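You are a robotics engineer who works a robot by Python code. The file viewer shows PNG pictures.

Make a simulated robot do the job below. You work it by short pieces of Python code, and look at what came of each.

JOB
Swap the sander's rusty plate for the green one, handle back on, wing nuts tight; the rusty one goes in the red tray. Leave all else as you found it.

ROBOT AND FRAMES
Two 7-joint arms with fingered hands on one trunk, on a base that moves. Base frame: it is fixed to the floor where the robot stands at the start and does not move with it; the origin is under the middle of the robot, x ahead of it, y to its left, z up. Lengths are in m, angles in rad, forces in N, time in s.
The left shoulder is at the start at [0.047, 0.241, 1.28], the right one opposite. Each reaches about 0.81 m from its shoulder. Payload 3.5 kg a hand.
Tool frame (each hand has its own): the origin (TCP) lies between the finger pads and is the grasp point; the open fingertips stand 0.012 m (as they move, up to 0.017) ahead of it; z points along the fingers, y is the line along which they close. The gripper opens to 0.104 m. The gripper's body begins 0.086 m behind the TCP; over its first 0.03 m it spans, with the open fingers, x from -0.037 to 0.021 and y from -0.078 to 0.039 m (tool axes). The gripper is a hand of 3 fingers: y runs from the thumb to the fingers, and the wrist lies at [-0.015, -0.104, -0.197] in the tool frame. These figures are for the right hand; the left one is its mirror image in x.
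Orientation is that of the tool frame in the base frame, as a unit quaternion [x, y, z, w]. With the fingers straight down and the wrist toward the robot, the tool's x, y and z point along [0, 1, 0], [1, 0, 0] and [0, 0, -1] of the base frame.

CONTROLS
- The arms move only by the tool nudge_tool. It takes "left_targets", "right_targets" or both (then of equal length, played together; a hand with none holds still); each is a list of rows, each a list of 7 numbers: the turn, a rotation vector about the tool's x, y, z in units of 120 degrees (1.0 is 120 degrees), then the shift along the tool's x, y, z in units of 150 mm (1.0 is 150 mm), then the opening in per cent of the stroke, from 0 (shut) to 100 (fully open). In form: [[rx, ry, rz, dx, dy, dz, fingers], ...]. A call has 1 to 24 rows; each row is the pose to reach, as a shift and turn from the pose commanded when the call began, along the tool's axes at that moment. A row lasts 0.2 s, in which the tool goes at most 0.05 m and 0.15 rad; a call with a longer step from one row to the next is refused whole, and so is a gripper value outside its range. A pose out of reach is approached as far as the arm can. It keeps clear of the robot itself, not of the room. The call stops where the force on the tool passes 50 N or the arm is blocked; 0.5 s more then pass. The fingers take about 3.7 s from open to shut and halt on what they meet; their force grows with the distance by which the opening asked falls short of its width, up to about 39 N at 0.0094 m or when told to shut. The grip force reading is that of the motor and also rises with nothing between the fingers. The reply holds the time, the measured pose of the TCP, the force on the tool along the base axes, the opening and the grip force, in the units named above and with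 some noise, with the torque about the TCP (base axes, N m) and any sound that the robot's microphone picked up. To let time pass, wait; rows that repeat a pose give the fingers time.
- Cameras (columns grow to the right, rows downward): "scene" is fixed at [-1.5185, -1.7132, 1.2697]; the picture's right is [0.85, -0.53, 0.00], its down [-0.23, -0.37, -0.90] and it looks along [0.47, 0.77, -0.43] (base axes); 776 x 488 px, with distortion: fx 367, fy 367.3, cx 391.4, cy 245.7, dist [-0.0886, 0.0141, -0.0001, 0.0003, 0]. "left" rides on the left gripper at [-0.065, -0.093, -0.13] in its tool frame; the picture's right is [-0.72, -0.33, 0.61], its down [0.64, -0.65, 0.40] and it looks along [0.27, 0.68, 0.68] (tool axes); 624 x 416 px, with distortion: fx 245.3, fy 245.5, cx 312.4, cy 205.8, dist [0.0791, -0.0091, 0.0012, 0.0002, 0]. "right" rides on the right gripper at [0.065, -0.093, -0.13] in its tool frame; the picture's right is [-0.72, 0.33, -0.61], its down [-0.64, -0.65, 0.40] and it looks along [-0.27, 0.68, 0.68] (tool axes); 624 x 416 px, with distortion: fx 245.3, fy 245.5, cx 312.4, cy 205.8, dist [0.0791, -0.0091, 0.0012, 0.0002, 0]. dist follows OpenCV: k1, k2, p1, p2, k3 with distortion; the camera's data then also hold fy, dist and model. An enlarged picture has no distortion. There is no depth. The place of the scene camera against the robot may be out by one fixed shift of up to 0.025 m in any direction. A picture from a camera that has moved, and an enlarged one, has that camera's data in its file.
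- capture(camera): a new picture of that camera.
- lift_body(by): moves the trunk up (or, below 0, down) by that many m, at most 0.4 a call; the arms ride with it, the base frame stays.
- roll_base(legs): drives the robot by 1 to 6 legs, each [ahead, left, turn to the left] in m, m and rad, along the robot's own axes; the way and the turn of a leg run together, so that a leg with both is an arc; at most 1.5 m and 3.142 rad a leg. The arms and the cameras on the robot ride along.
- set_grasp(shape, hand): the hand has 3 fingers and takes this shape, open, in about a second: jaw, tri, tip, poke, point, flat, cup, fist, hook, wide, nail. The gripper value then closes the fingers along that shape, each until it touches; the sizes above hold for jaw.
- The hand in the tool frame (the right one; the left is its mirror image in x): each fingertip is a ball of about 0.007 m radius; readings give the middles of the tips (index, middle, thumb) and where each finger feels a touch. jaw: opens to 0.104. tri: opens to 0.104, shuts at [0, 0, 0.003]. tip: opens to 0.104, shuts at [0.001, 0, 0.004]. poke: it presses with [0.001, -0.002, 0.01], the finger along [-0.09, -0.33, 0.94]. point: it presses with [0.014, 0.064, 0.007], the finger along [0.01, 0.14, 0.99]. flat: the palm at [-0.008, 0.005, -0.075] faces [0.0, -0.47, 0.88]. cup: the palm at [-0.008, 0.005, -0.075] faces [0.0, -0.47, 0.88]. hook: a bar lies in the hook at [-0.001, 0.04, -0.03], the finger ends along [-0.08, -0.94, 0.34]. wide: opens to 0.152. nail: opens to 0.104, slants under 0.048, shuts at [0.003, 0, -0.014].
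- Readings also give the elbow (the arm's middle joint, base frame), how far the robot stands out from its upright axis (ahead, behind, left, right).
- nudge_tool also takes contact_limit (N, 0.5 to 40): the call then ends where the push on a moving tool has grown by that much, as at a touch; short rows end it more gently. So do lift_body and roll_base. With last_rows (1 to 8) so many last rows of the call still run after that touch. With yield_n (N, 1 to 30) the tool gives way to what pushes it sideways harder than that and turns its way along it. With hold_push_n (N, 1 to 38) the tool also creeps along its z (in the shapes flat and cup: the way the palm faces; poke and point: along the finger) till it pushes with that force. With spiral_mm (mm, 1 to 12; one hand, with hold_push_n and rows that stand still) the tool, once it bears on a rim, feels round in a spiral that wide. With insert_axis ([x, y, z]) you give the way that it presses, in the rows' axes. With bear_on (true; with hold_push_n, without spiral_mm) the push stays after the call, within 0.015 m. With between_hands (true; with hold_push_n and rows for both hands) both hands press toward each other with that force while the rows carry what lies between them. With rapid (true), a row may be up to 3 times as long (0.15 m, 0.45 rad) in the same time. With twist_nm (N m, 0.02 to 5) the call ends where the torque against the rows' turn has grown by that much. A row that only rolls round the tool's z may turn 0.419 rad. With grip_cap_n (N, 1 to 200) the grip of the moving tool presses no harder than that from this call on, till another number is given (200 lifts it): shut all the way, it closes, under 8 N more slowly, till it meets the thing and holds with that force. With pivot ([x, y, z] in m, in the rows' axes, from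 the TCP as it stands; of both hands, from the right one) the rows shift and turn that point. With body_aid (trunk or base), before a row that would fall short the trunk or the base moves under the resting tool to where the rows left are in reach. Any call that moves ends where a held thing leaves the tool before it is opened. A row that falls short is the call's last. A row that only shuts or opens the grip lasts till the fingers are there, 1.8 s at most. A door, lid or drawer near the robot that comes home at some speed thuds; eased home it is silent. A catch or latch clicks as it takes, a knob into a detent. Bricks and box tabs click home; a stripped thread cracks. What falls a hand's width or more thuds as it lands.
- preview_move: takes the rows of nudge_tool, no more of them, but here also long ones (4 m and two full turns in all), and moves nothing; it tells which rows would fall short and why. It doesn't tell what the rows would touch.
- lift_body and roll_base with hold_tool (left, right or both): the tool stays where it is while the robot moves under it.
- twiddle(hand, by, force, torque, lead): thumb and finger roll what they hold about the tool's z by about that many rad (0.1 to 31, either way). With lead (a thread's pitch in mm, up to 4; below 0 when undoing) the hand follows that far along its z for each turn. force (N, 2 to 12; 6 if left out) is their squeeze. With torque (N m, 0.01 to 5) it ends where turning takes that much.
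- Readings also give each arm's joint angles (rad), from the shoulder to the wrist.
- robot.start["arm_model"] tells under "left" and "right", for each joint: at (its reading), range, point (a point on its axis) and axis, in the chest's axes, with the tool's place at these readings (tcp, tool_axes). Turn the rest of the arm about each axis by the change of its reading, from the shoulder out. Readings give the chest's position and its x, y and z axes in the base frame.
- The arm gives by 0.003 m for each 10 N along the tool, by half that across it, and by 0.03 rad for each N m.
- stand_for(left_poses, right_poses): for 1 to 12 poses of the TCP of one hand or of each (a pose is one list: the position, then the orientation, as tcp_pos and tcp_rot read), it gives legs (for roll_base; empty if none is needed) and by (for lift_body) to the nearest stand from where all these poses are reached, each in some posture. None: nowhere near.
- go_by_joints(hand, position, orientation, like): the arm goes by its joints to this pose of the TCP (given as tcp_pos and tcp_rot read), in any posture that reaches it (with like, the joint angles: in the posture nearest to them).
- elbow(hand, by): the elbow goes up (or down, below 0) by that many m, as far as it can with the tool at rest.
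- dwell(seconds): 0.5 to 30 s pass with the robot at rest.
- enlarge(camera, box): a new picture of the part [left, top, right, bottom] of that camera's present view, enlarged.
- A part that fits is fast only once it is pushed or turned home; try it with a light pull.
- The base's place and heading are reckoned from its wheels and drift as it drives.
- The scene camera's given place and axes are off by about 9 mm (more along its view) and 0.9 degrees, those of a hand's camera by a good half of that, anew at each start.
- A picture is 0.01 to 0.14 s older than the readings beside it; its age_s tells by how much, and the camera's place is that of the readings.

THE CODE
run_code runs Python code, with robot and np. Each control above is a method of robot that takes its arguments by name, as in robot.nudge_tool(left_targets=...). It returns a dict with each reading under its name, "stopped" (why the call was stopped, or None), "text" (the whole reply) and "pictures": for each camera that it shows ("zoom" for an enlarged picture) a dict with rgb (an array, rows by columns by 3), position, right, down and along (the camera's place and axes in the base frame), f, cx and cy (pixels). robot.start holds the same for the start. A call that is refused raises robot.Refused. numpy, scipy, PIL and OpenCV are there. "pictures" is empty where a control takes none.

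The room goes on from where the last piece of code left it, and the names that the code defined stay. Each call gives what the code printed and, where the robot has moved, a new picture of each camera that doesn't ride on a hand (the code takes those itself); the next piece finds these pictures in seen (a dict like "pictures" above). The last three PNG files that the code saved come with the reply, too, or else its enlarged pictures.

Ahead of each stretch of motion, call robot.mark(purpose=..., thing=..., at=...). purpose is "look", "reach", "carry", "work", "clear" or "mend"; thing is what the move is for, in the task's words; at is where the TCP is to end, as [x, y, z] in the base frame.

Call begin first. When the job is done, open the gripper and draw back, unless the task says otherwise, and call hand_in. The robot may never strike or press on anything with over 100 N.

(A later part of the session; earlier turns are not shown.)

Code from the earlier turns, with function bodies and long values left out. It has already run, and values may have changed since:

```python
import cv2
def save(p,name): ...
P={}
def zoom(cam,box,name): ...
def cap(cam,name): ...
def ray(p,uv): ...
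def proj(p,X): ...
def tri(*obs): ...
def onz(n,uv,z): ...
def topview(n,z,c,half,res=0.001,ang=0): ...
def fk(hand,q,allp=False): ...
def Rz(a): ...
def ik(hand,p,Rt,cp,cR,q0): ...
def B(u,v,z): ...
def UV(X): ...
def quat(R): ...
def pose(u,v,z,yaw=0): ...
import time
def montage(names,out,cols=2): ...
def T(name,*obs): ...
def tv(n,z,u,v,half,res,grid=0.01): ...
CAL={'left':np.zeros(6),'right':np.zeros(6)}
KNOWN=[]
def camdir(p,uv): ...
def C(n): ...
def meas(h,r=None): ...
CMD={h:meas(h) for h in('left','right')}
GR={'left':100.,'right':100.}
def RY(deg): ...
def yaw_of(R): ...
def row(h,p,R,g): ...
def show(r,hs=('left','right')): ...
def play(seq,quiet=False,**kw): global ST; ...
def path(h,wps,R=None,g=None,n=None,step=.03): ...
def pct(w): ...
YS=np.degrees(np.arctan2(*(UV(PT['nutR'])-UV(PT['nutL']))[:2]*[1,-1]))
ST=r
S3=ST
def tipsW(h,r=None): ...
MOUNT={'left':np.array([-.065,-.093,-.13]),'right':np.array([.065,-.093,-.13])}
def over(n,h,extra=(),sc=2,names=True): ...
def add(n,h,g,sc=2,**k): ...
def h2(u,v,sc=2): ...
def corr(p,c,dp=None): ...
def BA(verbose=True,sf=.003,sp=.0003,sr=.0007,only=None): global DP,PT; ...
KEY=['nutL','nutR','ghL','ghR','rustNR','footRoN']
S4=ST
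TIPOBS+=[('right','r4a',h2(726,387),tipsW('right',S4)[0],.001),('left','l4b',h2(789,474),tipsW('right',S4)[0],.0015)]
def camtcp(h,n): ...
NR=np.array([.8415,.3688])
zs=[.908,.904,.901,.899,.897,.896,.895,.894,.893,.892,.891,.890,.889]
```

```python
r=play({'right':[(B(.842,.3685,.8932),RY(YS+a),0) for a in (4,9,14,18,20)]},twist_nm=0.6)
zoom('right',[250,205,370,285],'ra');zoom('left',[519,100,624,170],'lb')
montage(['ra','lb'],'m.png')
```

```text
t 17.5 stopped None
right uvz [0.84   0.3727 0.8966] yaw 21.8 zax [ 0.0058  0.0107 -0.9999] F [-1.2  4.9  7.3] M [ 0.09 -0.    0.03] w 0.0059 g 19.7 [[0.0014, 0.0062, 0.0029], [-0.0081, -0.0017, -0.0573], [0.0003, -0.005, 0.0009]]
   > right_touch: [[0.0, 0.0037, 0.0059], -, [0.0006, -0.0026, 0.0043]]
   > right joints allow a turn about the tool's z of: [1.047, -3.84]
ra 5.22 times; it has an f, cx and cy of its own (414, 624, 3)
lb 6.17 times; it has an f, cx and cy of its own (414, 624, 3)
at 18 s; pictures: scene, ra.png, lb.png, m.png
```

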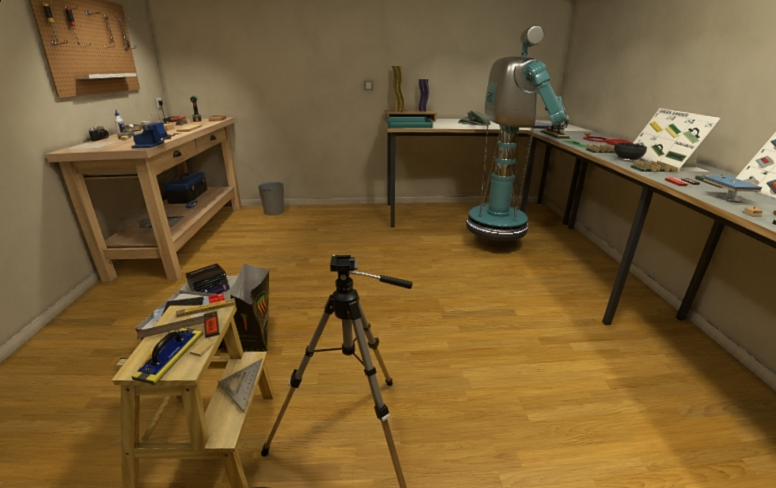

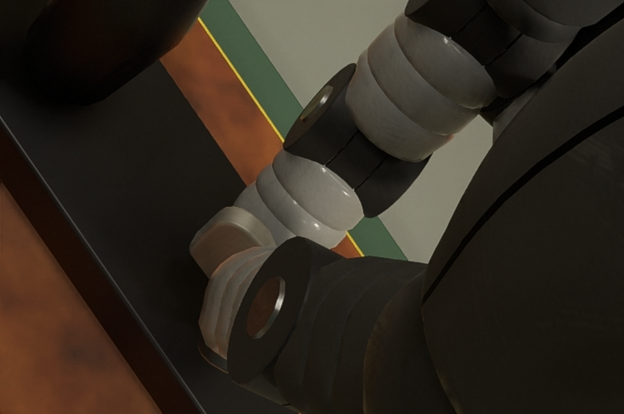

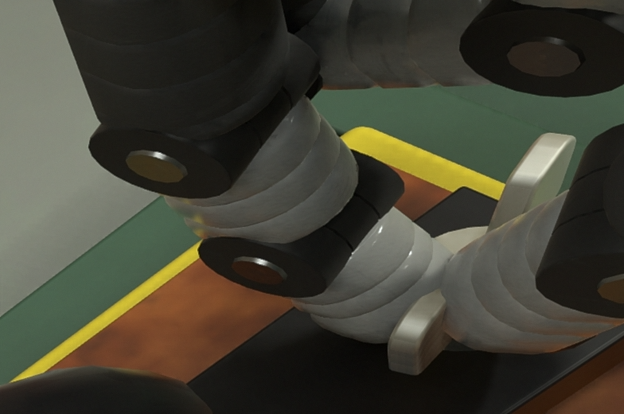

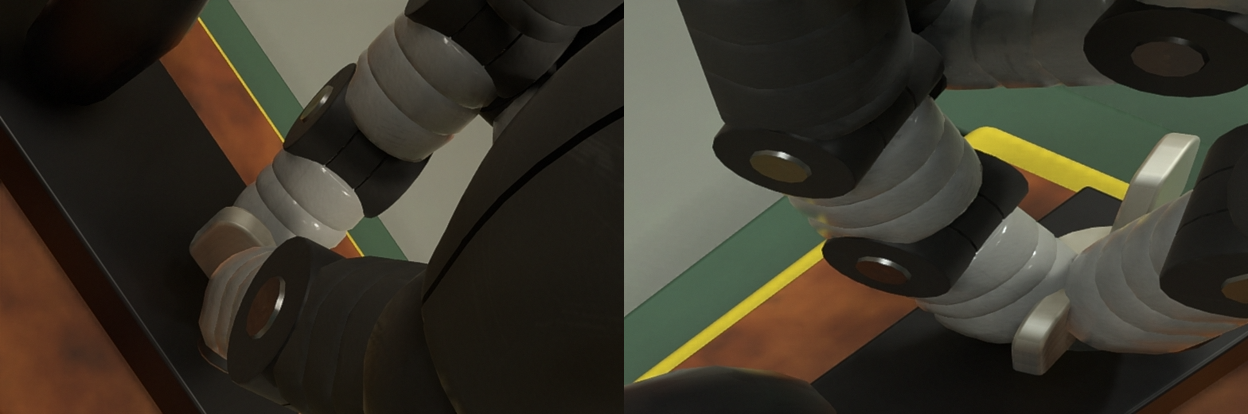

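```python
r=play({'right':[(B(.842,.3685,.8935),RY(YS+20),pct(.0175))]*2},grip_cap_n=8)
def nutview(h,uv,z=.897,name='nv',half=.025):
    cap(h,name);q=corr(P[name],CAL[h]);c=proj(q,B(*uv,z));d=np.linalg.norm(B(*uv,z)-q['position'])
    w=max(52,int(245*.04/d));x0=int(np.clip(c[0]-w,0,624-2*w));hh=int(w*2/3);y0=int(np.clip(c[1]-hh,0,416-2*hh))
    P[name]=robot.enlarge(camera=h,box=[x0,y0,x0+2*w,y0+2*hh])['pictures']['zoom'];P[name+'c']=corr(P[name],CAL[h])
    g=lambda im:(255*(np.asarray(im)/255.)**.75).astype(np.uint8)
    return np.hstack([g(P[name]['rgb']),g(tv(name+'c',z,uv[0],uv[1],half,2*half/414.01))[:414]])
a=nutview('left',NR,.9)
r=robot.twiddle(hand='right',by=-3.14,force=5,lead=-1.0);ST=r;show(r,['right']);CMD['right']=meas('right')
montage([a,nutview('left',NR,.9),nutview('right',NR,.9)],'m.png',1)
```

```text
t 20.1 stopped None
right uvz [0.842  0.3688 0.8932] yaw 21.7 zax [ 0.0039  0.005  -1.    ] F [ 0.2 -0.5 -0.4] M [-0.01  0.02  0.  ] w 0.0197 g 0.1 [[-0.0004, 0.016, 0.004], [-0.0087, -0.0044, -0.0494], [-0.0004, -0.0167, 0.0034]]
   > right joints allow a turn about the tool's z of: [1.047, -3.84]
t 21.8 stopped the jaws are shut, and hold nothing
right uvz [0.8422 0.3688 0.8934] yaw 21.7 zax [ 0.0057  0.0044 -1.    ] F [ 0.1 -0.2  1. ] M [ 0.06 -0.05 -0.01] w 0.012 g 5.8 [[-0.0003, 0.0144, 0.0042], [-0.0097, -0.0032, -0.0562], [0.0002, -0.0128, 0.0028]]
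   > left_mean force: [-0.09, -0.09, -0.02]
   > right_mean force: [0.56, -0.65, 0.44]
   > right_touch: [[0.0031, 0.016, 0.0117], -, [-0.0014, -0.0069, 0.0035]]
   > fingers rolled: 0.0
   > strokes: 0
at 22 s; pictures: scene, nv.png, m.png
```

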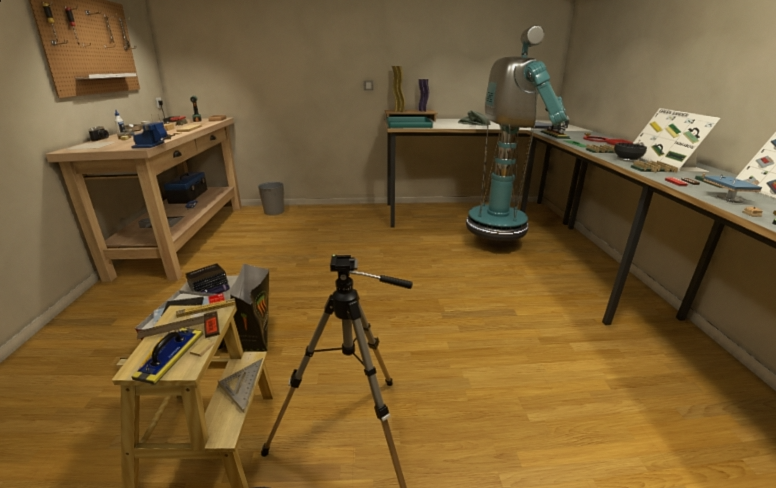

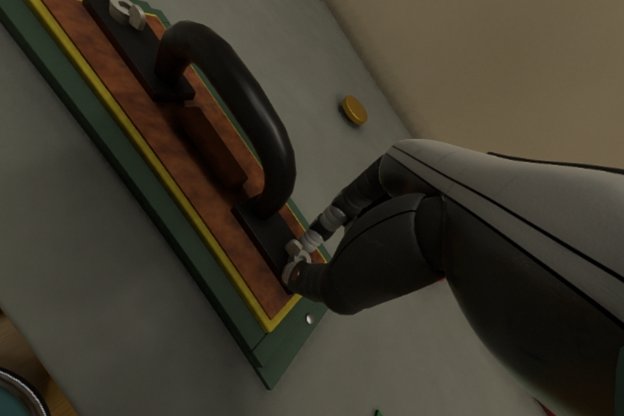

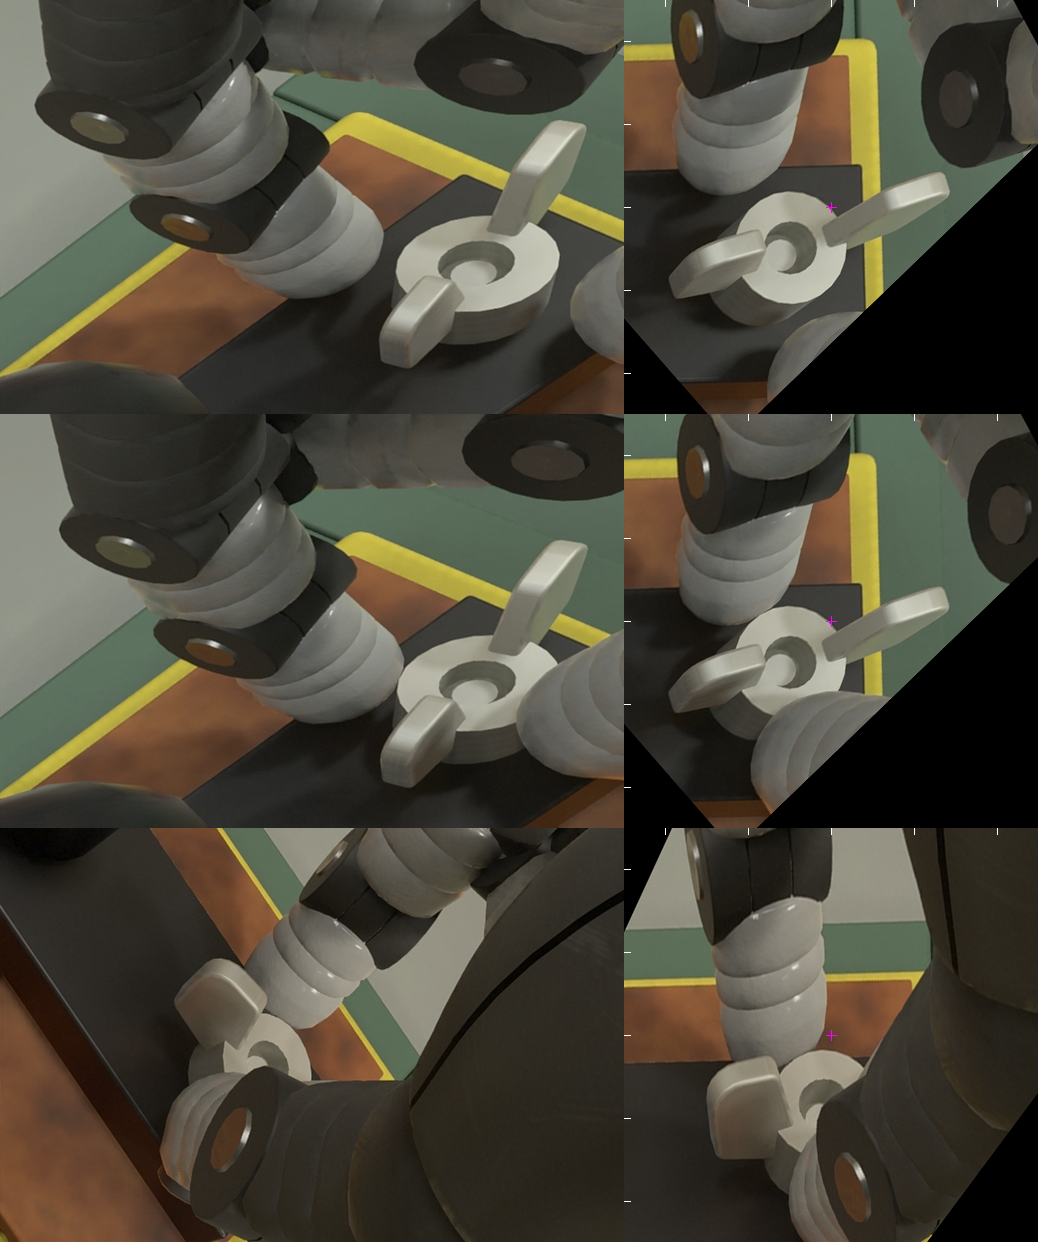

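```python
CMD['right']=(B(.842,.3685,.8935),RY(YS+20))
r=play({'right':[(B(.8417,.3687,.8947),RY(YS+20),0)]*2},grip_cap_n=5)
r=robot.twiddle(hand='right',by=-3.14,force=5,lead=-1.0);ST=r;show(r,['right']);CMD['right']=meas('right')
montage([nutview('left',NR,.897),nutview('right',NR,.897)],'m.png',1)
```

```text
t 22.8 stopped stopped in row 2 (right hand): the held thing left the tool; the commanded pose is now the measured one
right uvz [0.8402 0.3691 0.8942] yaw 21.7 zax [ 0.0039  0.005  -1.    ] F [ 0.6  0.3 -0.9] M [-0.01 -0.02  0.  ] w 0.0107 g 3.3 [[0.0006, 0.0123, 0.0047], [-0.0087, -0.0016, -0.0584], [0.0008, -0.0115, 0.003]]
   > right_touch: [[-0.0018, 0.007, 0.0061], -, [-0.0012, -0.0058, 0.0052]]
   > right joints allow a turn about the tool's z of: [1.047, -3.84]
   > stopped in row 2 (right hand): the held thing left the tool; the commanded pose is now the measured one
t 32.8 stopped None
right uvz [0.8424 0.365  0.8971] yaw -158.6 zax [ 0.0083  0.0056 -0.9999] F [-0.3  0.1 -0.1] M [0.01 0.   0.02] w 0.0205 g 0.0 [[0.0001, 0.0164, 0.0039], [-0.0095, -0.0041, -0.0477], [0.0001, -0.0188, 0.0024]]
   > left_mean force: [0.11, 0.16, -0.16]
   > right_mean force: [-1.1, 0.41, 3.45]
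   > fingers rolled: -3.142
   > strokes: 2
at 33 s; pictures: scene, nv.png, m.png
```

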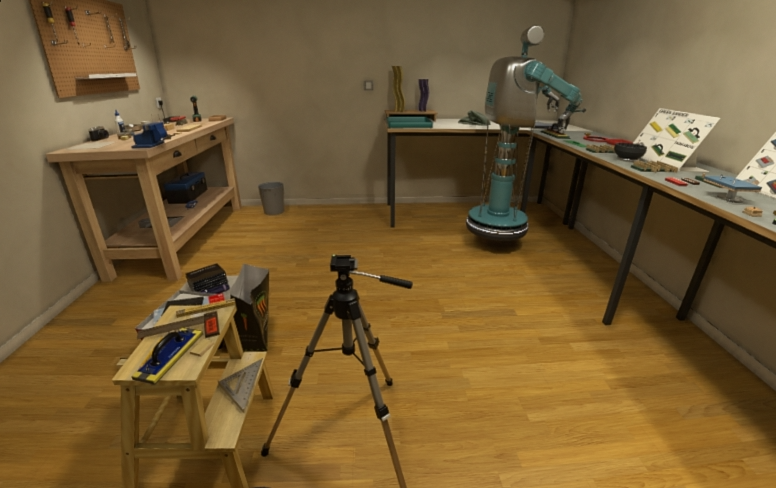

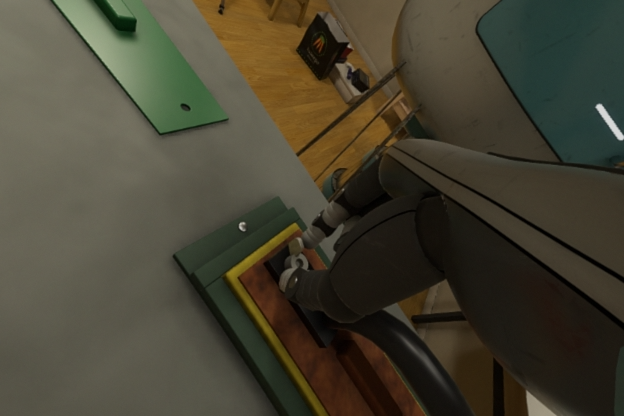

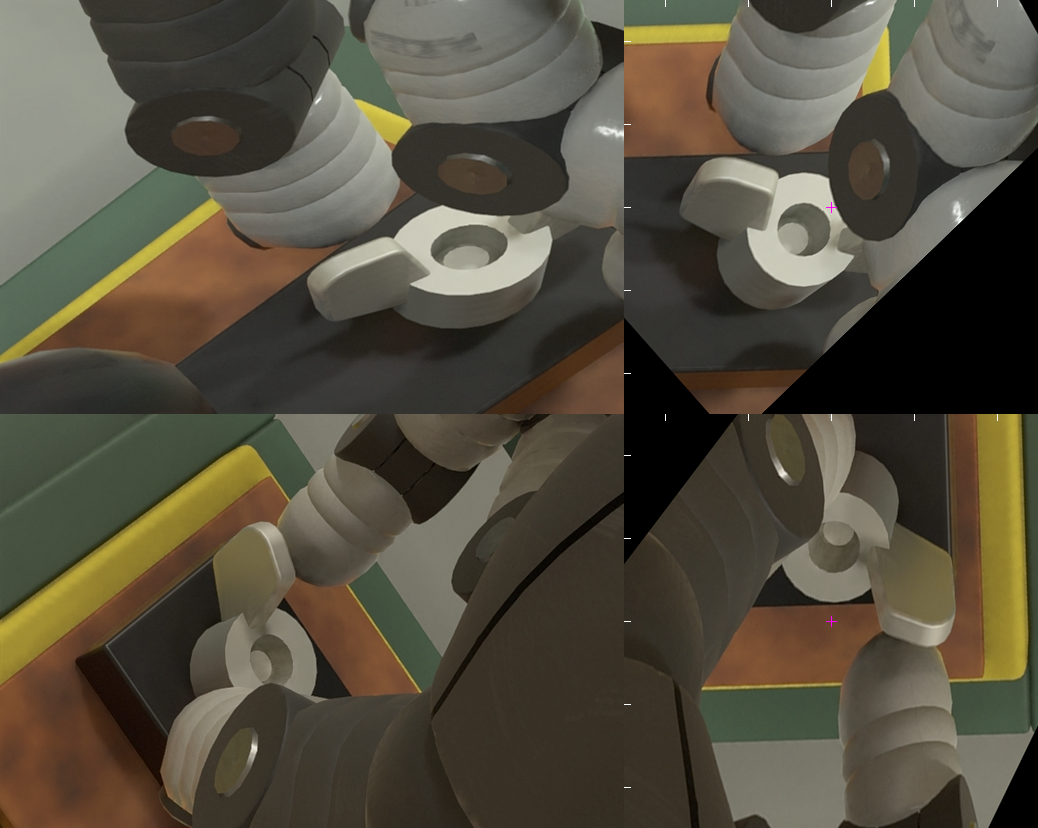

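```python
GR['right']=pct(.0205);S6=ST
cap('left','l6');cap('right','r6')
p4,R4=meas('right',S4)
for nm,a,b in [('dist',(780,210),(585,412)),('mid',(957,28),(464,213)),('mfing',(951,418),(1095,248))]:
    X,e=tri((C('r4a'),h2(*a)),(C('l4b'),h2(*b)));print(nm,R4.T@(X-p4),e)
print(ST['right_joint angles'],UV(ST['right_elbow']))
zoom('right',[155,180,335,300],'r6a');zoom('right',[70,20,250,140],'r6b')
over('r6a','right');over('r6b','right');save(P['l6'],'l6.png')
```

```text
dist [ 0.009   0.0296 -0.0106] [0.0001, 0.0001]
mid [ 0.0121  0.036  -0.0352] [0.0001, 0.0001]
mfing [-0.002   0.0033 -0.0323] [0.0001, 0.0001]
[1.222, -0.126, -1.532, 0.876, 1.578, -1.88, -2.463] [0.7725 0.1989 1.1601]
r6a 3.49 times; it has an f, cx and cy of its own (414, 624, 3)
r6b 3.55 times; it has an f, cx and cy of its own (414, 624, 3)
r6a fixFR 82.4 237.7; r6a fixNR 427.0 46.0; r6a footRoF 395.2 267.1; r6a footRoN 481.1 197.4; r6a nutR 504.0 274.3; r6a rivR 309.4 149.8; r6a rustFR 296.1 318.0; r6a rustNR 499.9 159.9; 
r6b gFL 314.7 375.5; r6b gNL 540.4 321.3; r6b ghL 395.7 287.0;
at 33 s; pictures: r6a.png, r6b.png, l6.png
```

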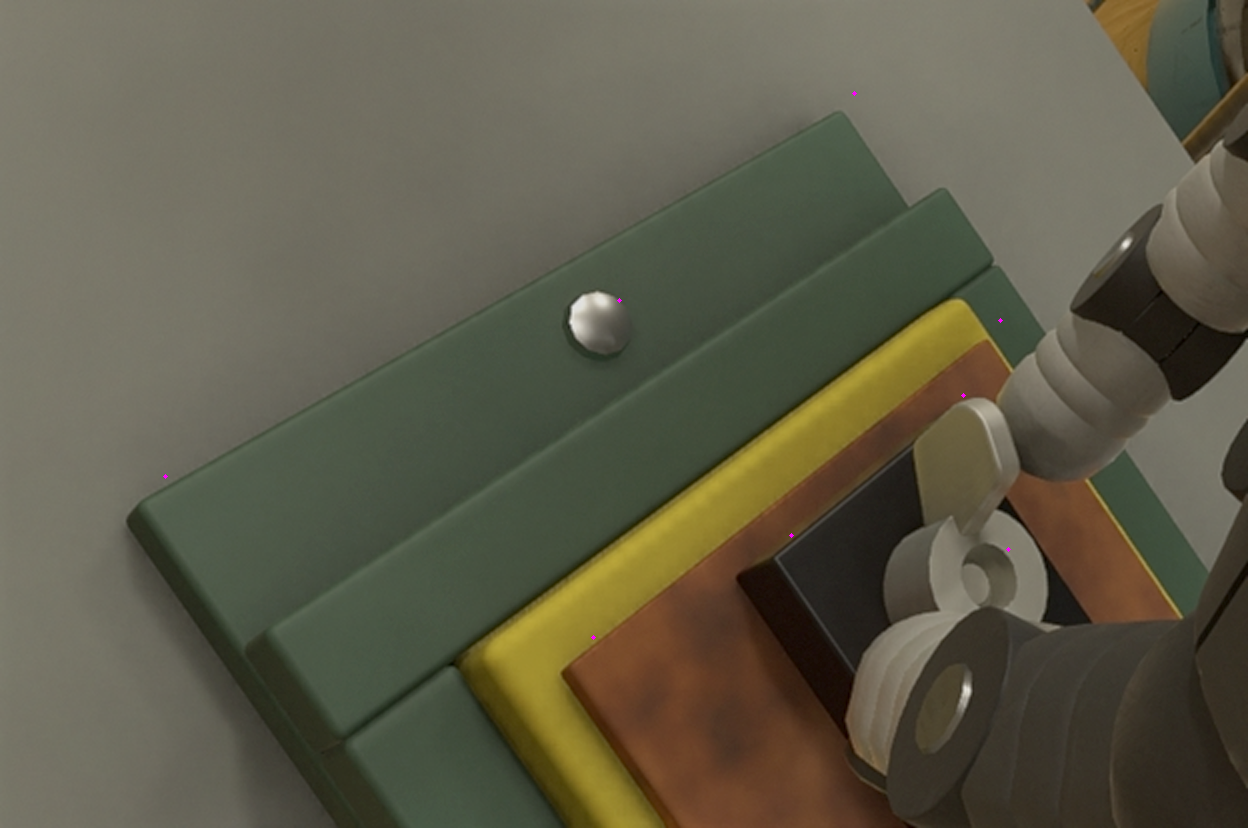

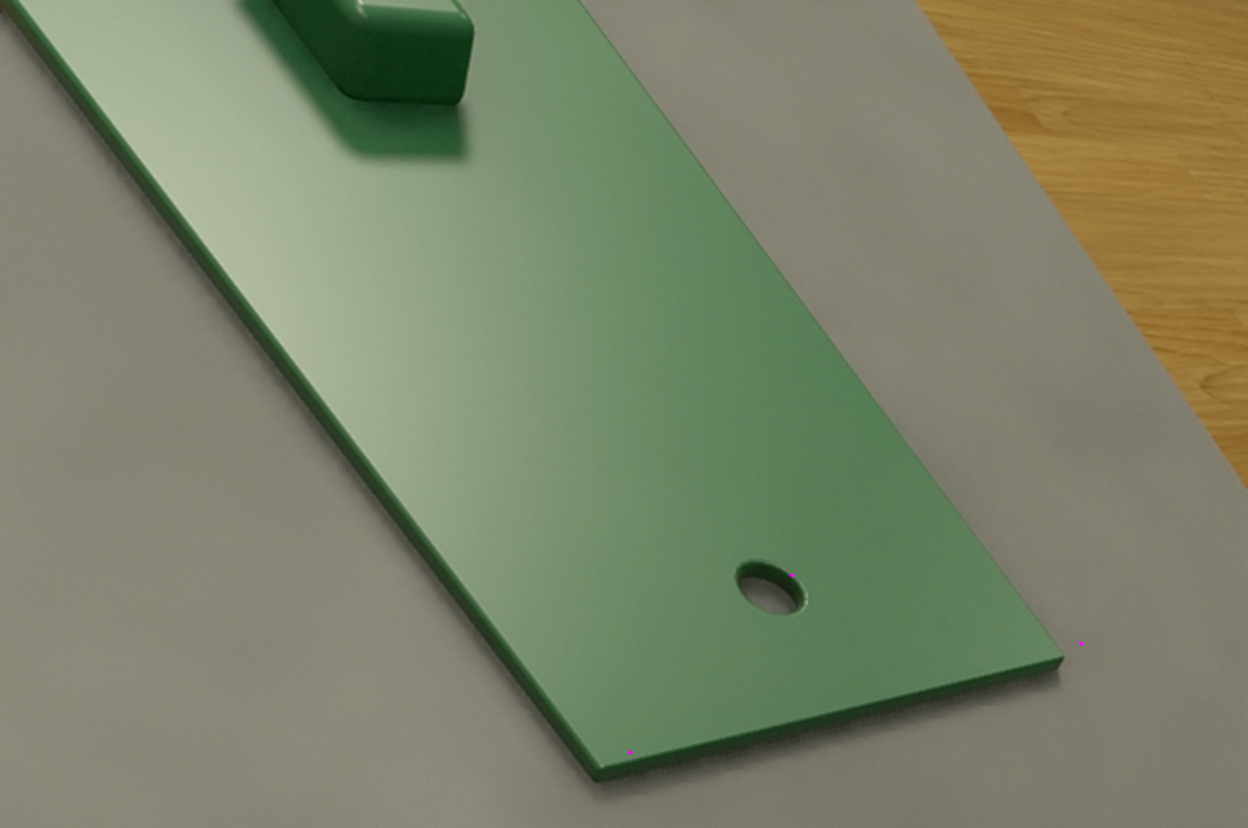

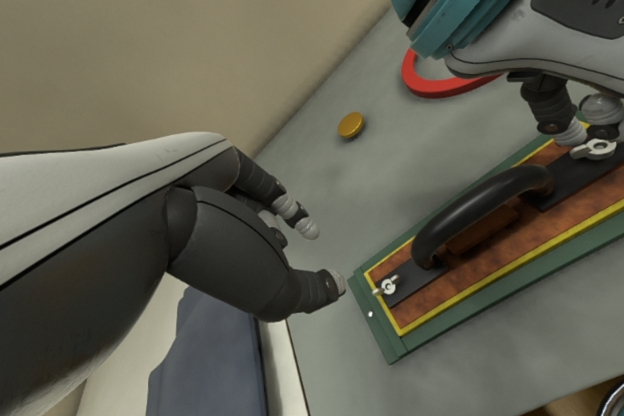

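```python
add('r6a','right','r6',rivR=(599,323),fixFR=(140,503),fixNR=(843,110))
add('r6b','right','r6',gFL=(600,767),gNL=(1063,656),ghL=(771,587))
TIPOBS.append(('right','r6a',h2(1065,416),tipsW('right',S6)[0],.001))
BA(False,only=KEY,sp=.0006,sr=.001);print({k:(v*1e3).round(1) for k,v in DP.items()})
print(UV(camtcp('right','r6a')[0]))
zoom('left',[270,210,480,350],'l6a');zoom('left',[414,50,624,190],'l6b')
over('l6a','left');over('l6b','left');
```

```text
cost 53.29647038686862 cal {'left': array([ 0.0007,  0.0016,  0.0082, -0.0025, -0.0067,  0.003 ,  0.0012]), 'right': array([ 0.0029,  0.0002,  0.006 ,  0.0039, -0.0014, -0.0018,  0.0015])} sd {'left': array([0.0009, 0.0008, 0.0012, 0.0025, 0.0023, 0.0023, 0.0026]), 'right': array([0.0006, 0.0006, 0.0009, 0.0023, 0.0022, 0.002 , 0.0025])} [array([ 0.0093,  0.0016, -0.0112]), array([ 0.0038,  0.0005, -0.0029]), array([0., 0., 0.])]
footRoN [0.83   0.3553 0.8813] [0.0005 0.0004 0.0006]
ghL [0.8255 0.2186 0.8537] [0.0006 0.0005 0.0007]
ghR [0.8414 0.0266 0.8536] [0.0012 0.0012 0.0007]
nutL [0.837  0.5627 0.8898] [0.0008 0.0007 0.0007]
nutR [0.8428 0.3694 0.8898] [0.0004 0.0004 0.0007]
rustNR [0.8122 0.3515 0.8732] [0.0005 0.0004 0.0007]
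{'l0': array([-0.1, -0.4, -0. , -0.9,  0.4, -0.5]), 'l1': array([-0.1, -0.3,  0.1, -0.3, -0.3,  0.1]), 'l2': array([ 0.3,  0.4,  0.1,  0.5, -0.3,  0.3]), 'l3': array([ 0.3, -0. ,  0.2,  0.3, -0.4, -0. ]), 'l4': array([ 0.3,  0. , -0. ,  0.1, -0.2,  0.2]), 'r0': array([ 0. ,  0.4,  0.2,  0.5, -0.1,  0.5]), 'r1': array([ 0.1,  0.3,  0.6,  0.4, -0.6, -0.1]), 'r2': array([-0.1,  0. ,  0.1, -0. ,  0.4,  0.2]), 'r3': array([-0.1,  0.4, -0.7,  0.1,  0.2, -0.2]), 'r4': array([-0. , -0.9, -0.6, -0.6,  0.4, -0.1]), 'r5': array([-0.4, -0.3,  0.1, -0.2,  0.1, -0.2]), 'r6': array([-0.3,  0.1,  0.3,  0.1,  0.3, -0. ])}
[0.8431 0.3669 0.8958]
l6a 3.04 times; it has an f, cx and cy of its own (414, 624, 3)
l6b 3.06 times; it has an f, cx and cy of its own (414, 624, 3)
l6a fixFL 233.1 210.0; l6a footLiF 472.7 106.1; l6a footLiN 528.9 171.4; l6a footLoF 314.0 219.3; l6a footLoN 355.2 288.0; l6a nutL 355.4 227.0; l6a rivL 299.7 306.2; l6a rustFL 294.3 187.3; l6a rustNL 388.5 346.6; 
l6b fixFR 523.8 159.8; l6b footRoF 528.1 246.6; l6b nutR 535.9 289.2; l6b rustFR 472.9 227.2;
at 33 s; pictures: l6a.png, l6b.png
```

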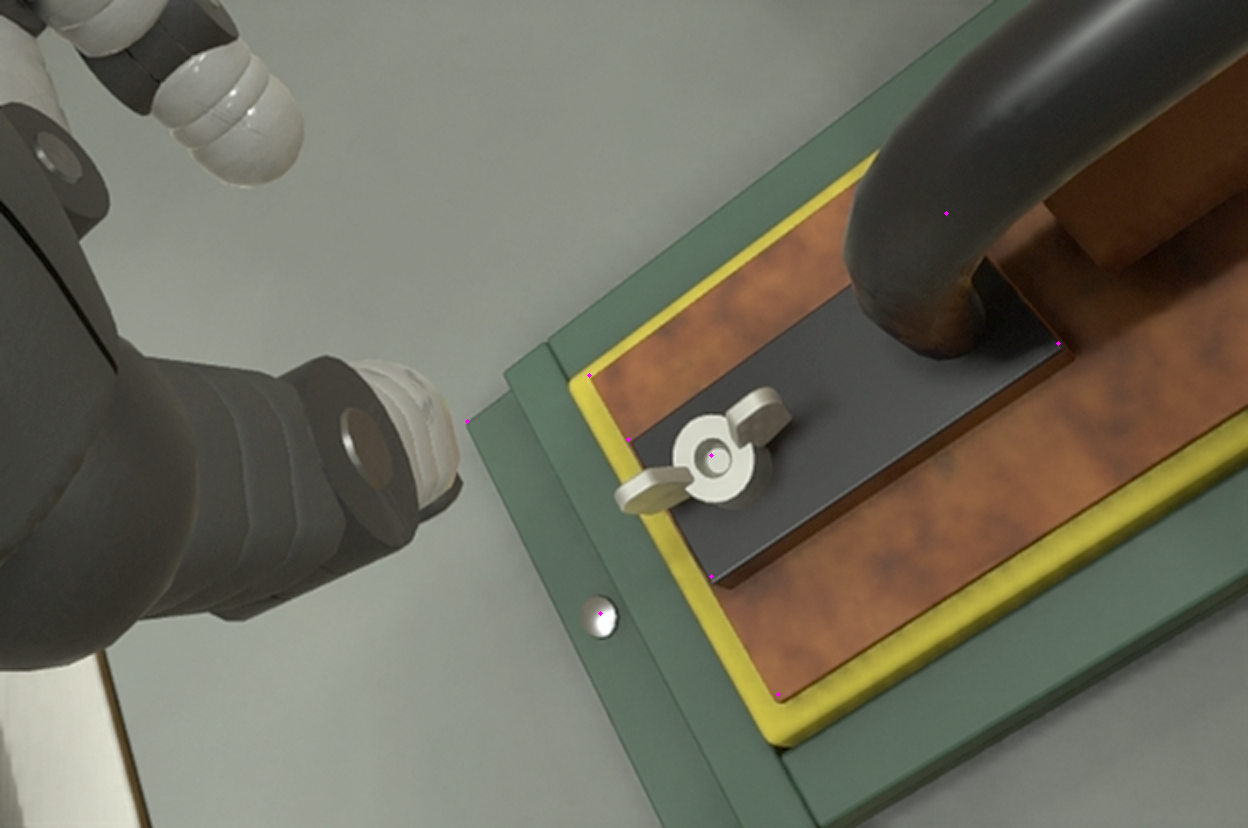

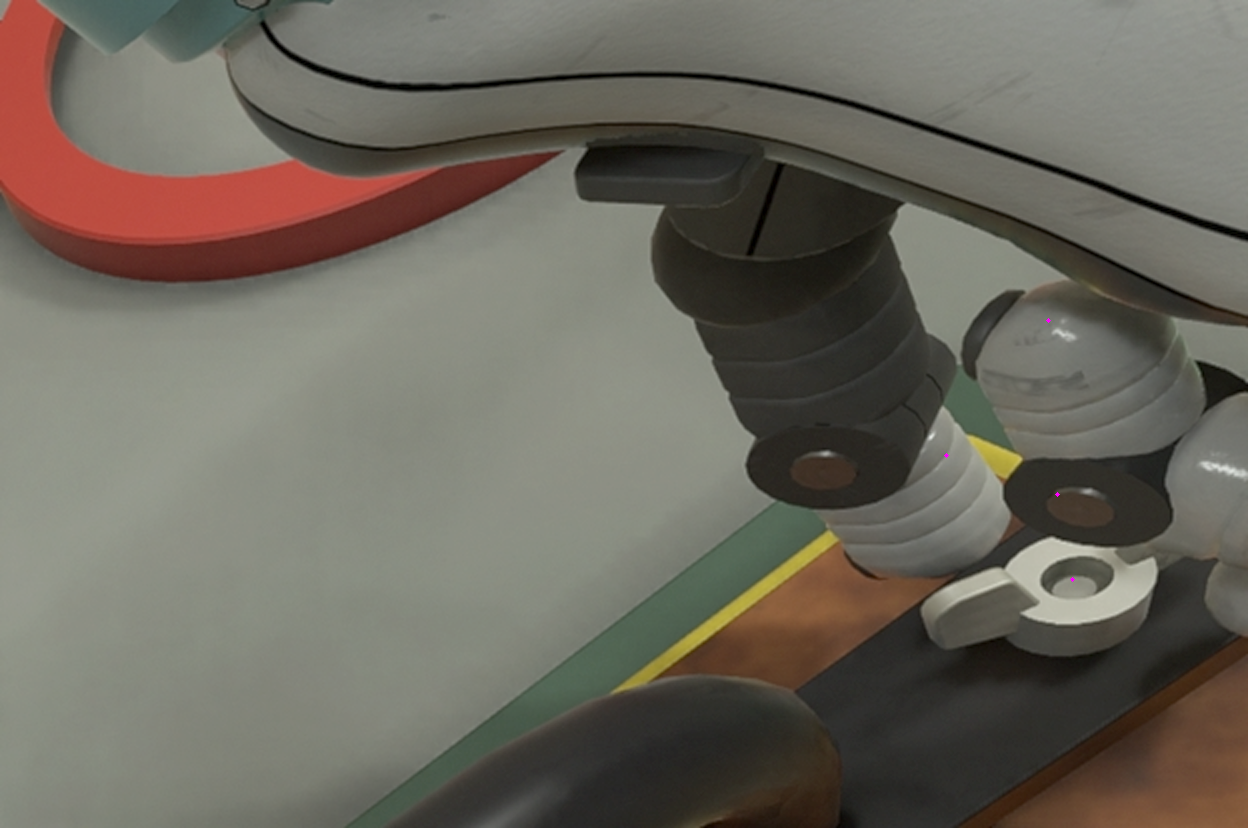

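```python
def planeview(p,O,ex,ey,w,h,res):
    a,b=np.meshgrid((np.arange(w)-w/2)*res,(np.arange(h)-h/2)*res)
    X=np.array(O)+a[...,None]*ex+b[...,None]*ey
    d=X-p['position'];x=d@p['right'];y=d@p['down'];ww=d@p['along'];ww=np.where(ww>1e-3,ww,1e-3);x=x/ww;y=y/ww
    if p.get('dist') is not None:
        k=p['dist'];r2=np.minimum(x*x+y*y,5);g=1+k[0]*r2+k[1]*r2*r2
        x,y=x*g+2*k[2]*x*y+k[3]*(r2+2*x*x),y*g+k[2]*(r2+2*y*y)+2*k[3]*x*y
    im=cv2.remap(np.asarray(p['rgb']).astype(np.uint8),(p['cx']+p['f']*x).astype(np.float32),(p['cy']+p.get('fy',p['f'])*y).astype(np.float32),cv2.INTER_CUBIC)
    return (255*(im/255.)**.75).astype(np.uint8)
def grid(im,res,step=.01):
    h,w=im.shape[:2];o=im.copy();s=step/res
    for k in range(-60,61):
        c=(255,0,255) if k==0 else (255,255,255)
        cv2.line(o,(int(round(w/2+k*s)),0),(int(round(w/2+k*s)),h),c,1);cv2.line(o,(0,int(round(h/2+k*s))),(w,int(round(h/2+k*s))),c,1)
    return cv2.addWeighted(o,.25,im,.75,0)
ES=PT['nutR']-PT['nutL'];ES[2]=0;print('stud distance',np.linalg.norm(ES));ES/=np.linalg.norm(ES);MID=(PT['nutR']+PT['nutL'])/2
c0=np.array([.58,.1,0]);ims=[]
for n,s in [('l1a',[0.0038,0.0005,-0.0029]),('rz0',[0.0093,0.0016,-0.0112])]:
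    O=Rz(s[2])@(MID*[1,1,0]+[0,0,.91]-c0)+c0+np.r_[s[:2],0]
    ims.append(grid(planeview(C(n),O,Rz(s[2])@ES,np.array([0,0,-1.]),1200,500,.0002),.0002))
montage(ims,'m.png',1)
q=C('l3b');print([proj(q,PT['nutR']+[0,0,dz])*2 for dz in (0,.001)])
print(UV(tri((corr(P['l6b'],CAL['left'],DP['l4']),h2(1077,578)),(C('r6a'),h2(989,574)))[0]))
print('stud top',UV(tri((C('l3b'),h2(1075,595)),(C('r3a'),h2(565,386)))[0]),UV(tri((C('l3a'),h2(714,464)),(C('r3b'),h2(110,341)))[0]))
```

```text
stud distance 0.19344532455891786
[array([1077.5074,  583.7393]), array([1078.3319,  579.5274])]
[0.843  0.3691 0.8894]
stud top [0.843  0.3694 0.8873] [0.8377 0.5636 0.886 ]
at 33 s; pictures: m.png
```

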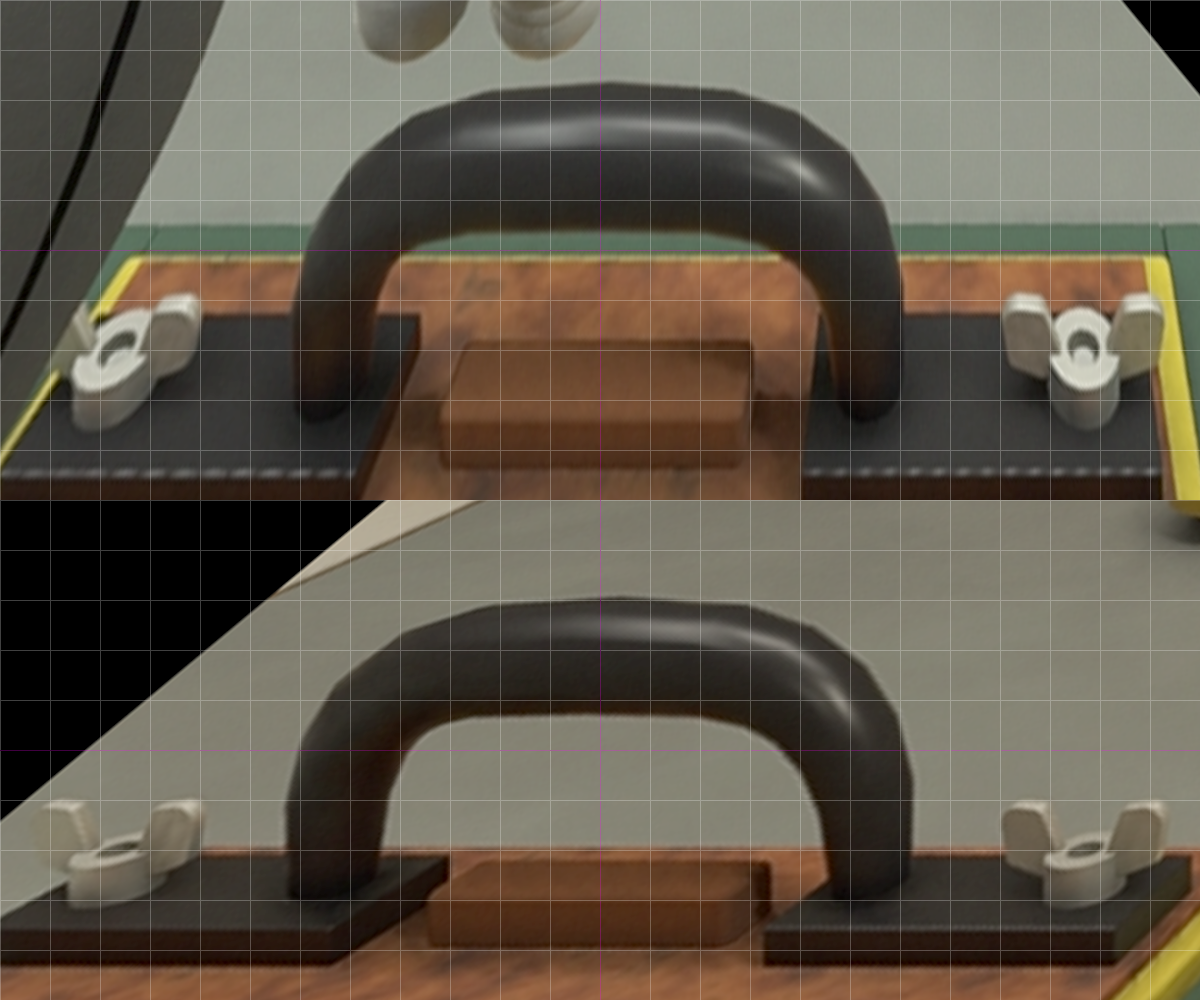

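```python
pv=robot.preview_move(right_targets=[[0,0,0,0,0,0,20]]);print({k:v for k,v in pv.items() if k!='pictures'})
print(np.array(tipsW('right')))
NR=np.array([.843,.3691]);NL=np.array([.8372,.5624])
def stir(h,c,z0,a0,a1,R,w=.042,w0=None,rad=.017,step=30,pitch=.001,digit=-1):
    n=int(np.ceil(abs(a1-a0)/step));out=[]
    for i in range(1,n+1):
        a=a0+(a1-a0)*i/n;ww=w if w0 is None else min(w,w0+.0055*i)
        tip=B(c[0]+rad*np.cos(np.radians(a)),c[1]+rad*np.sin(np.radians(a)),z0+pitch*(a-a0)/360)
        out.append((tip-R@np.array([0,digit*(ww/2+.0075),0]),R,pct(ww)))
    return out
def prev(sq): print(robot.preview_move(**{h+'_targets':[row(h,*s) for s in sq[h]] for h in sq})['text'].split('\n')[0])
sq={'right':stir('right',NR,.8972,9,9+360,RY(200),w0=.0205)};prev(sq)
```

```text
{'stopped': None, 'text': 'every row is in reach\nright fingertips at the last pose, as now bent (base frame): [[0.896, -0.102, 0.892], [0.917, -0.096, 0.945], [0.93, -0.107, 0.894]]', 'every row is in reach': '', 'right fingertips at the last pose, as now bent (base frame)': [[0.896, -0.102, 0.892], [0.917, -0.096, 0.945], [0.93, -0.107, 0.894]]}
[[ 0.8958 -0.1027  0.893 ]
 [ 0.917  -0.0964  0.9449]
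 [ 0.9306 -0.108   0.8949]]
every row is in reach
at 33 s; pictures: scene
```

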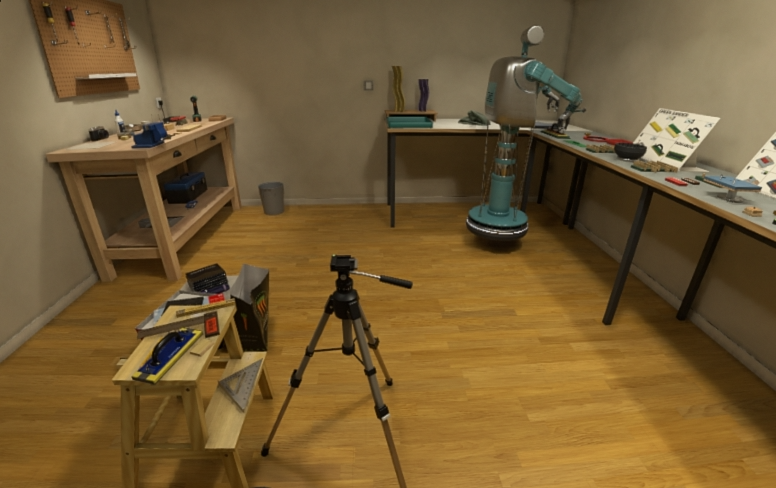

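```python
def ptips(h,rw):
    pv=robot.preview_move(**{h+'_targets':[list(map(float,rw))]});return np.array(pv[h+' fingertips at the last pose, as now bent (base frame)'])
def sync(h,verbose=False):
    pm,Rm=meas(h);g=GR[h];rs=np.random.RandomState(0)
    A=np.array([(ptips(h,np.r_[0,0,0,e*4,g])-ptips(h,np.r_[0,0,0,-e*4,g])).mean(0)/1.2 for e in np.eye(3)]).T
    U,S_,V=np.linalg.svd(A);R=U@V
    p=np.mean([ptips(h,np.r_[e*1.5,0,0,0,g]).mean(0) for e in np.vstack([np.zeros(3),np.eye(3)])],0)
    if verbose: print('sync',h,S_,UV(p),UV(pm),UV(CMD[h][0]),yaw_of(R),UV(R[:,2]))
    return p,R
t0=time.time();sync('right',True);sync('left',True);print(time.time()-t0)
```

```text
sync right [1.0002 0.9999 0.9998] [0.8423 0.3656 0.8967] [0.8424 0.365  0.8971] [0.8424 0.365  0.8971] -158.61238613527547 [ 0.0061  0.0053 -1.    ]
sync left [1.0002 1.0002 0.9994] [0.8321 0.5575 1.015 ] [0.8321 0.5576 1.0143] [0.831  0.5575 1.015 ] 1.4377827189298742 [ 0.0011  0.0007 -1.    ]
7.936216115951538
at 33 s; pictures: scene
```

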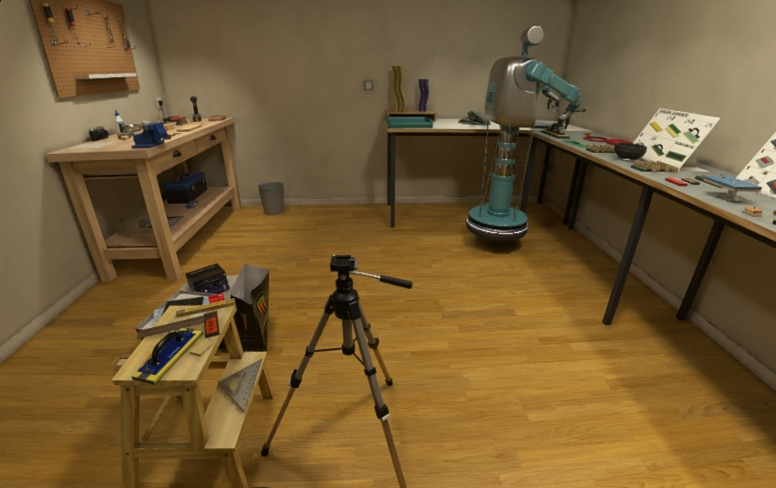

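```python
CMD['right']=sync('right');CMD['left']=sync('left')
robot.mark(purpose='work',thing='right wing nut',at=B(*NR,.898).tolist())
play({'right':stir('right',NR,.8972,9,9+360,RY(200),w0=.0205,step=24)})
a=nutview('left',NR,.8913,'l7');b=nutview('right',NR,.8913,'r7')
montage([a,b],'m.png',1);zoom('scene',[530,110,590,148],'sz')
```

```text
t 36.3 stopped None
right uvz [0.8321 0.3636 0.8978] yaw -160.0 zax [-0.0005  0.0044 -1.    ] F [ 0.9 -0.8  0.5] M [-0.03 -0.02 -0.04] w 0.0462 g 0.0 [[-0.0003, 0.028, 0.0041], [-0.0094, -0.0037, -0.0476], [-0.0007, -0.0347, 0.0032]]
   > right_touch: [-, -, [-0.0017, -0.0264, 0.0014]]
   > right joints allow a turn about the tool's z of: [4.014, -0.873]
sz 11.76 times; it has an f, cx and cy of its own (487, 776, 3)
at 36 s; pictures: scene, r7.png, m.png, sz.png
```

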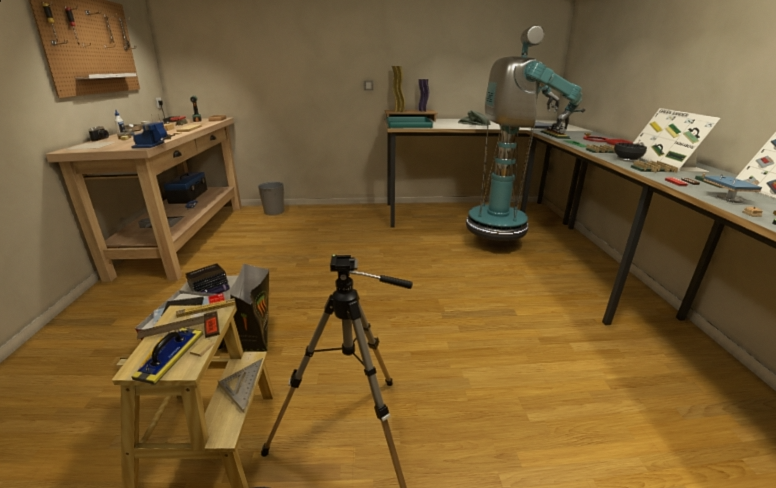

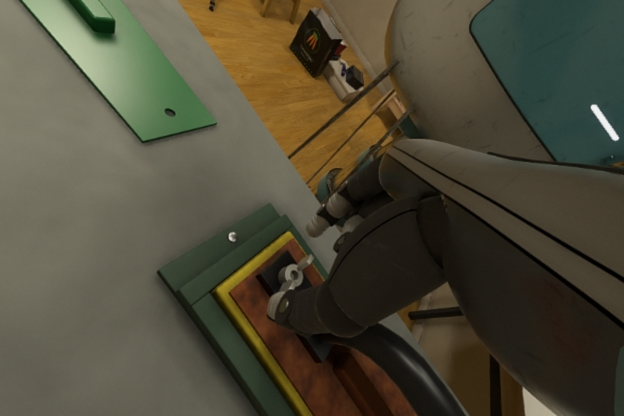

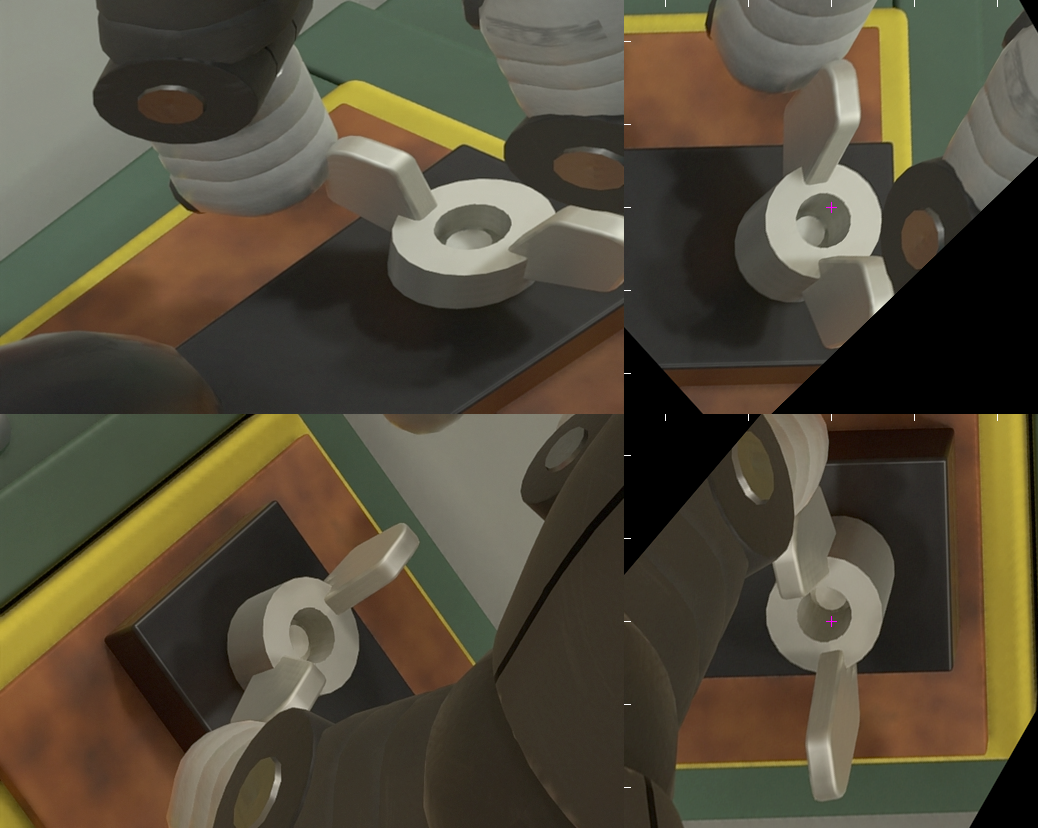

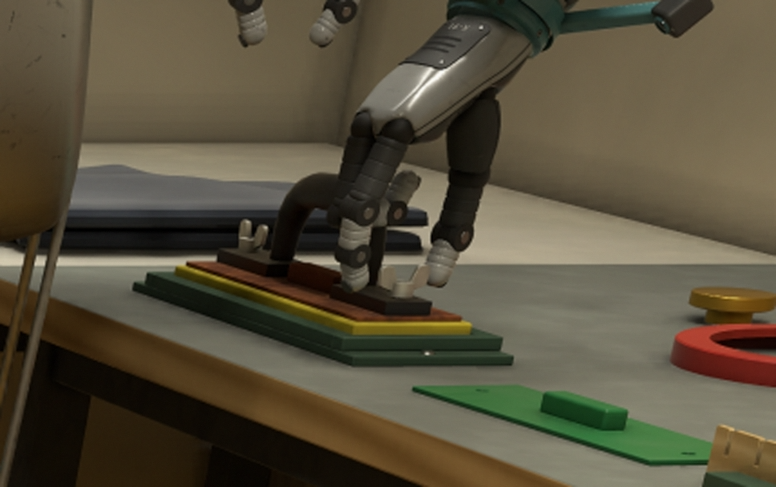

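```python
def stad(c,R,rad=.0158,hl=.0065):
    # closed curve of the TCP for the shut finger pair, counter-clockwise; returns f(s) with s in turns, s=0 on the hand's +y side
    y=UV(R[:,1])[:2];y=y/np.linalg.norm(y);x=np.array([-y[1],y[0]])
    a=np.radians(np.arange(0,360.1,1));pts=np.array([(rad*np.cos(t)+hl*np.sign(np.round(np.cos(t),6)))*y+rad*np.sin(t)*x for t in a])
    L=np.r_[0,np.cumsum(np.linalg.norm(np.diff(pts,axis=0),axis=1))];L/=L[-1]
    return lambda s:np.array(c)+np.array([np.interp(s%1,L,pts[:,0]),np.interp(s%1,L,pts[:,1])])
def spin(c,R,z0,s0,s1,per=16,g=0,**k):
    f=stad(c,R,**k);n=int(round(abs(s1-s0)*per))
    return [(B(*f(s0+(s1-s0)*i/n),z0+.001*(s1-s0)*i/n),R,g) for i in range(1,n+1)]
R2=RY(200);f=stad(NR,R2);print([f(s)-NR for s in (0,.125,.2,.25,.5,.75)])
p0=UV(CMD['right'][0]);e=f(.17)
hop=[(B(*p0[:2],.906),R2,pct(.042)),(B(*(p0[:2]*.9+e*.1),.914),R2,pct(.042))]+[(B(*(p0[:2]*(1-t)+e*t),.9155),R2,0) for t in (.25,.4,.55,.7,.85,.95)]+[(B(*e,z),R2,0) for z in (.913,.906,.900)]
play({'right':hop+spin(NR,R2,.8985,.17,.92)},grip_cap_n=10)
a=nutview('left',NR,.892,'l7');b=nutview('right',NR,.892,'r7')
montage([a,b],'m.png',1)
```

```text
[array([-0.021 , -0.0076]), array([-0.0097, -0.0176]), array([-0.0005, -0.017 ]), array([ 0.0054, -0.0148]), array([0.021 , 0.0076]), array([-0.0054,  0.0148])]
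t 41.5 stopped None
right uvz [0.8196 0.3726 0.8999] yaw -160.0 zax [-0.0005  0.0044 -1.    ] F [-3.4  1.6 -0.3] M [ 0.01  0.02 -0.01] w 0.0001 g 10.2 [[0.0021, 0.0001, 0.0031], [-0.0091, -0.004, -0.0512], [0.0, -0.0099, 0.0031]]
   > right_touch: [[0.0054, -0.0034, 0.0027], -, -]
   > right joints allow a turn about the tool's z of: [4.014, -0.873]
at 41 s; pictures: scene, l7.png, r7.png, m.png
```

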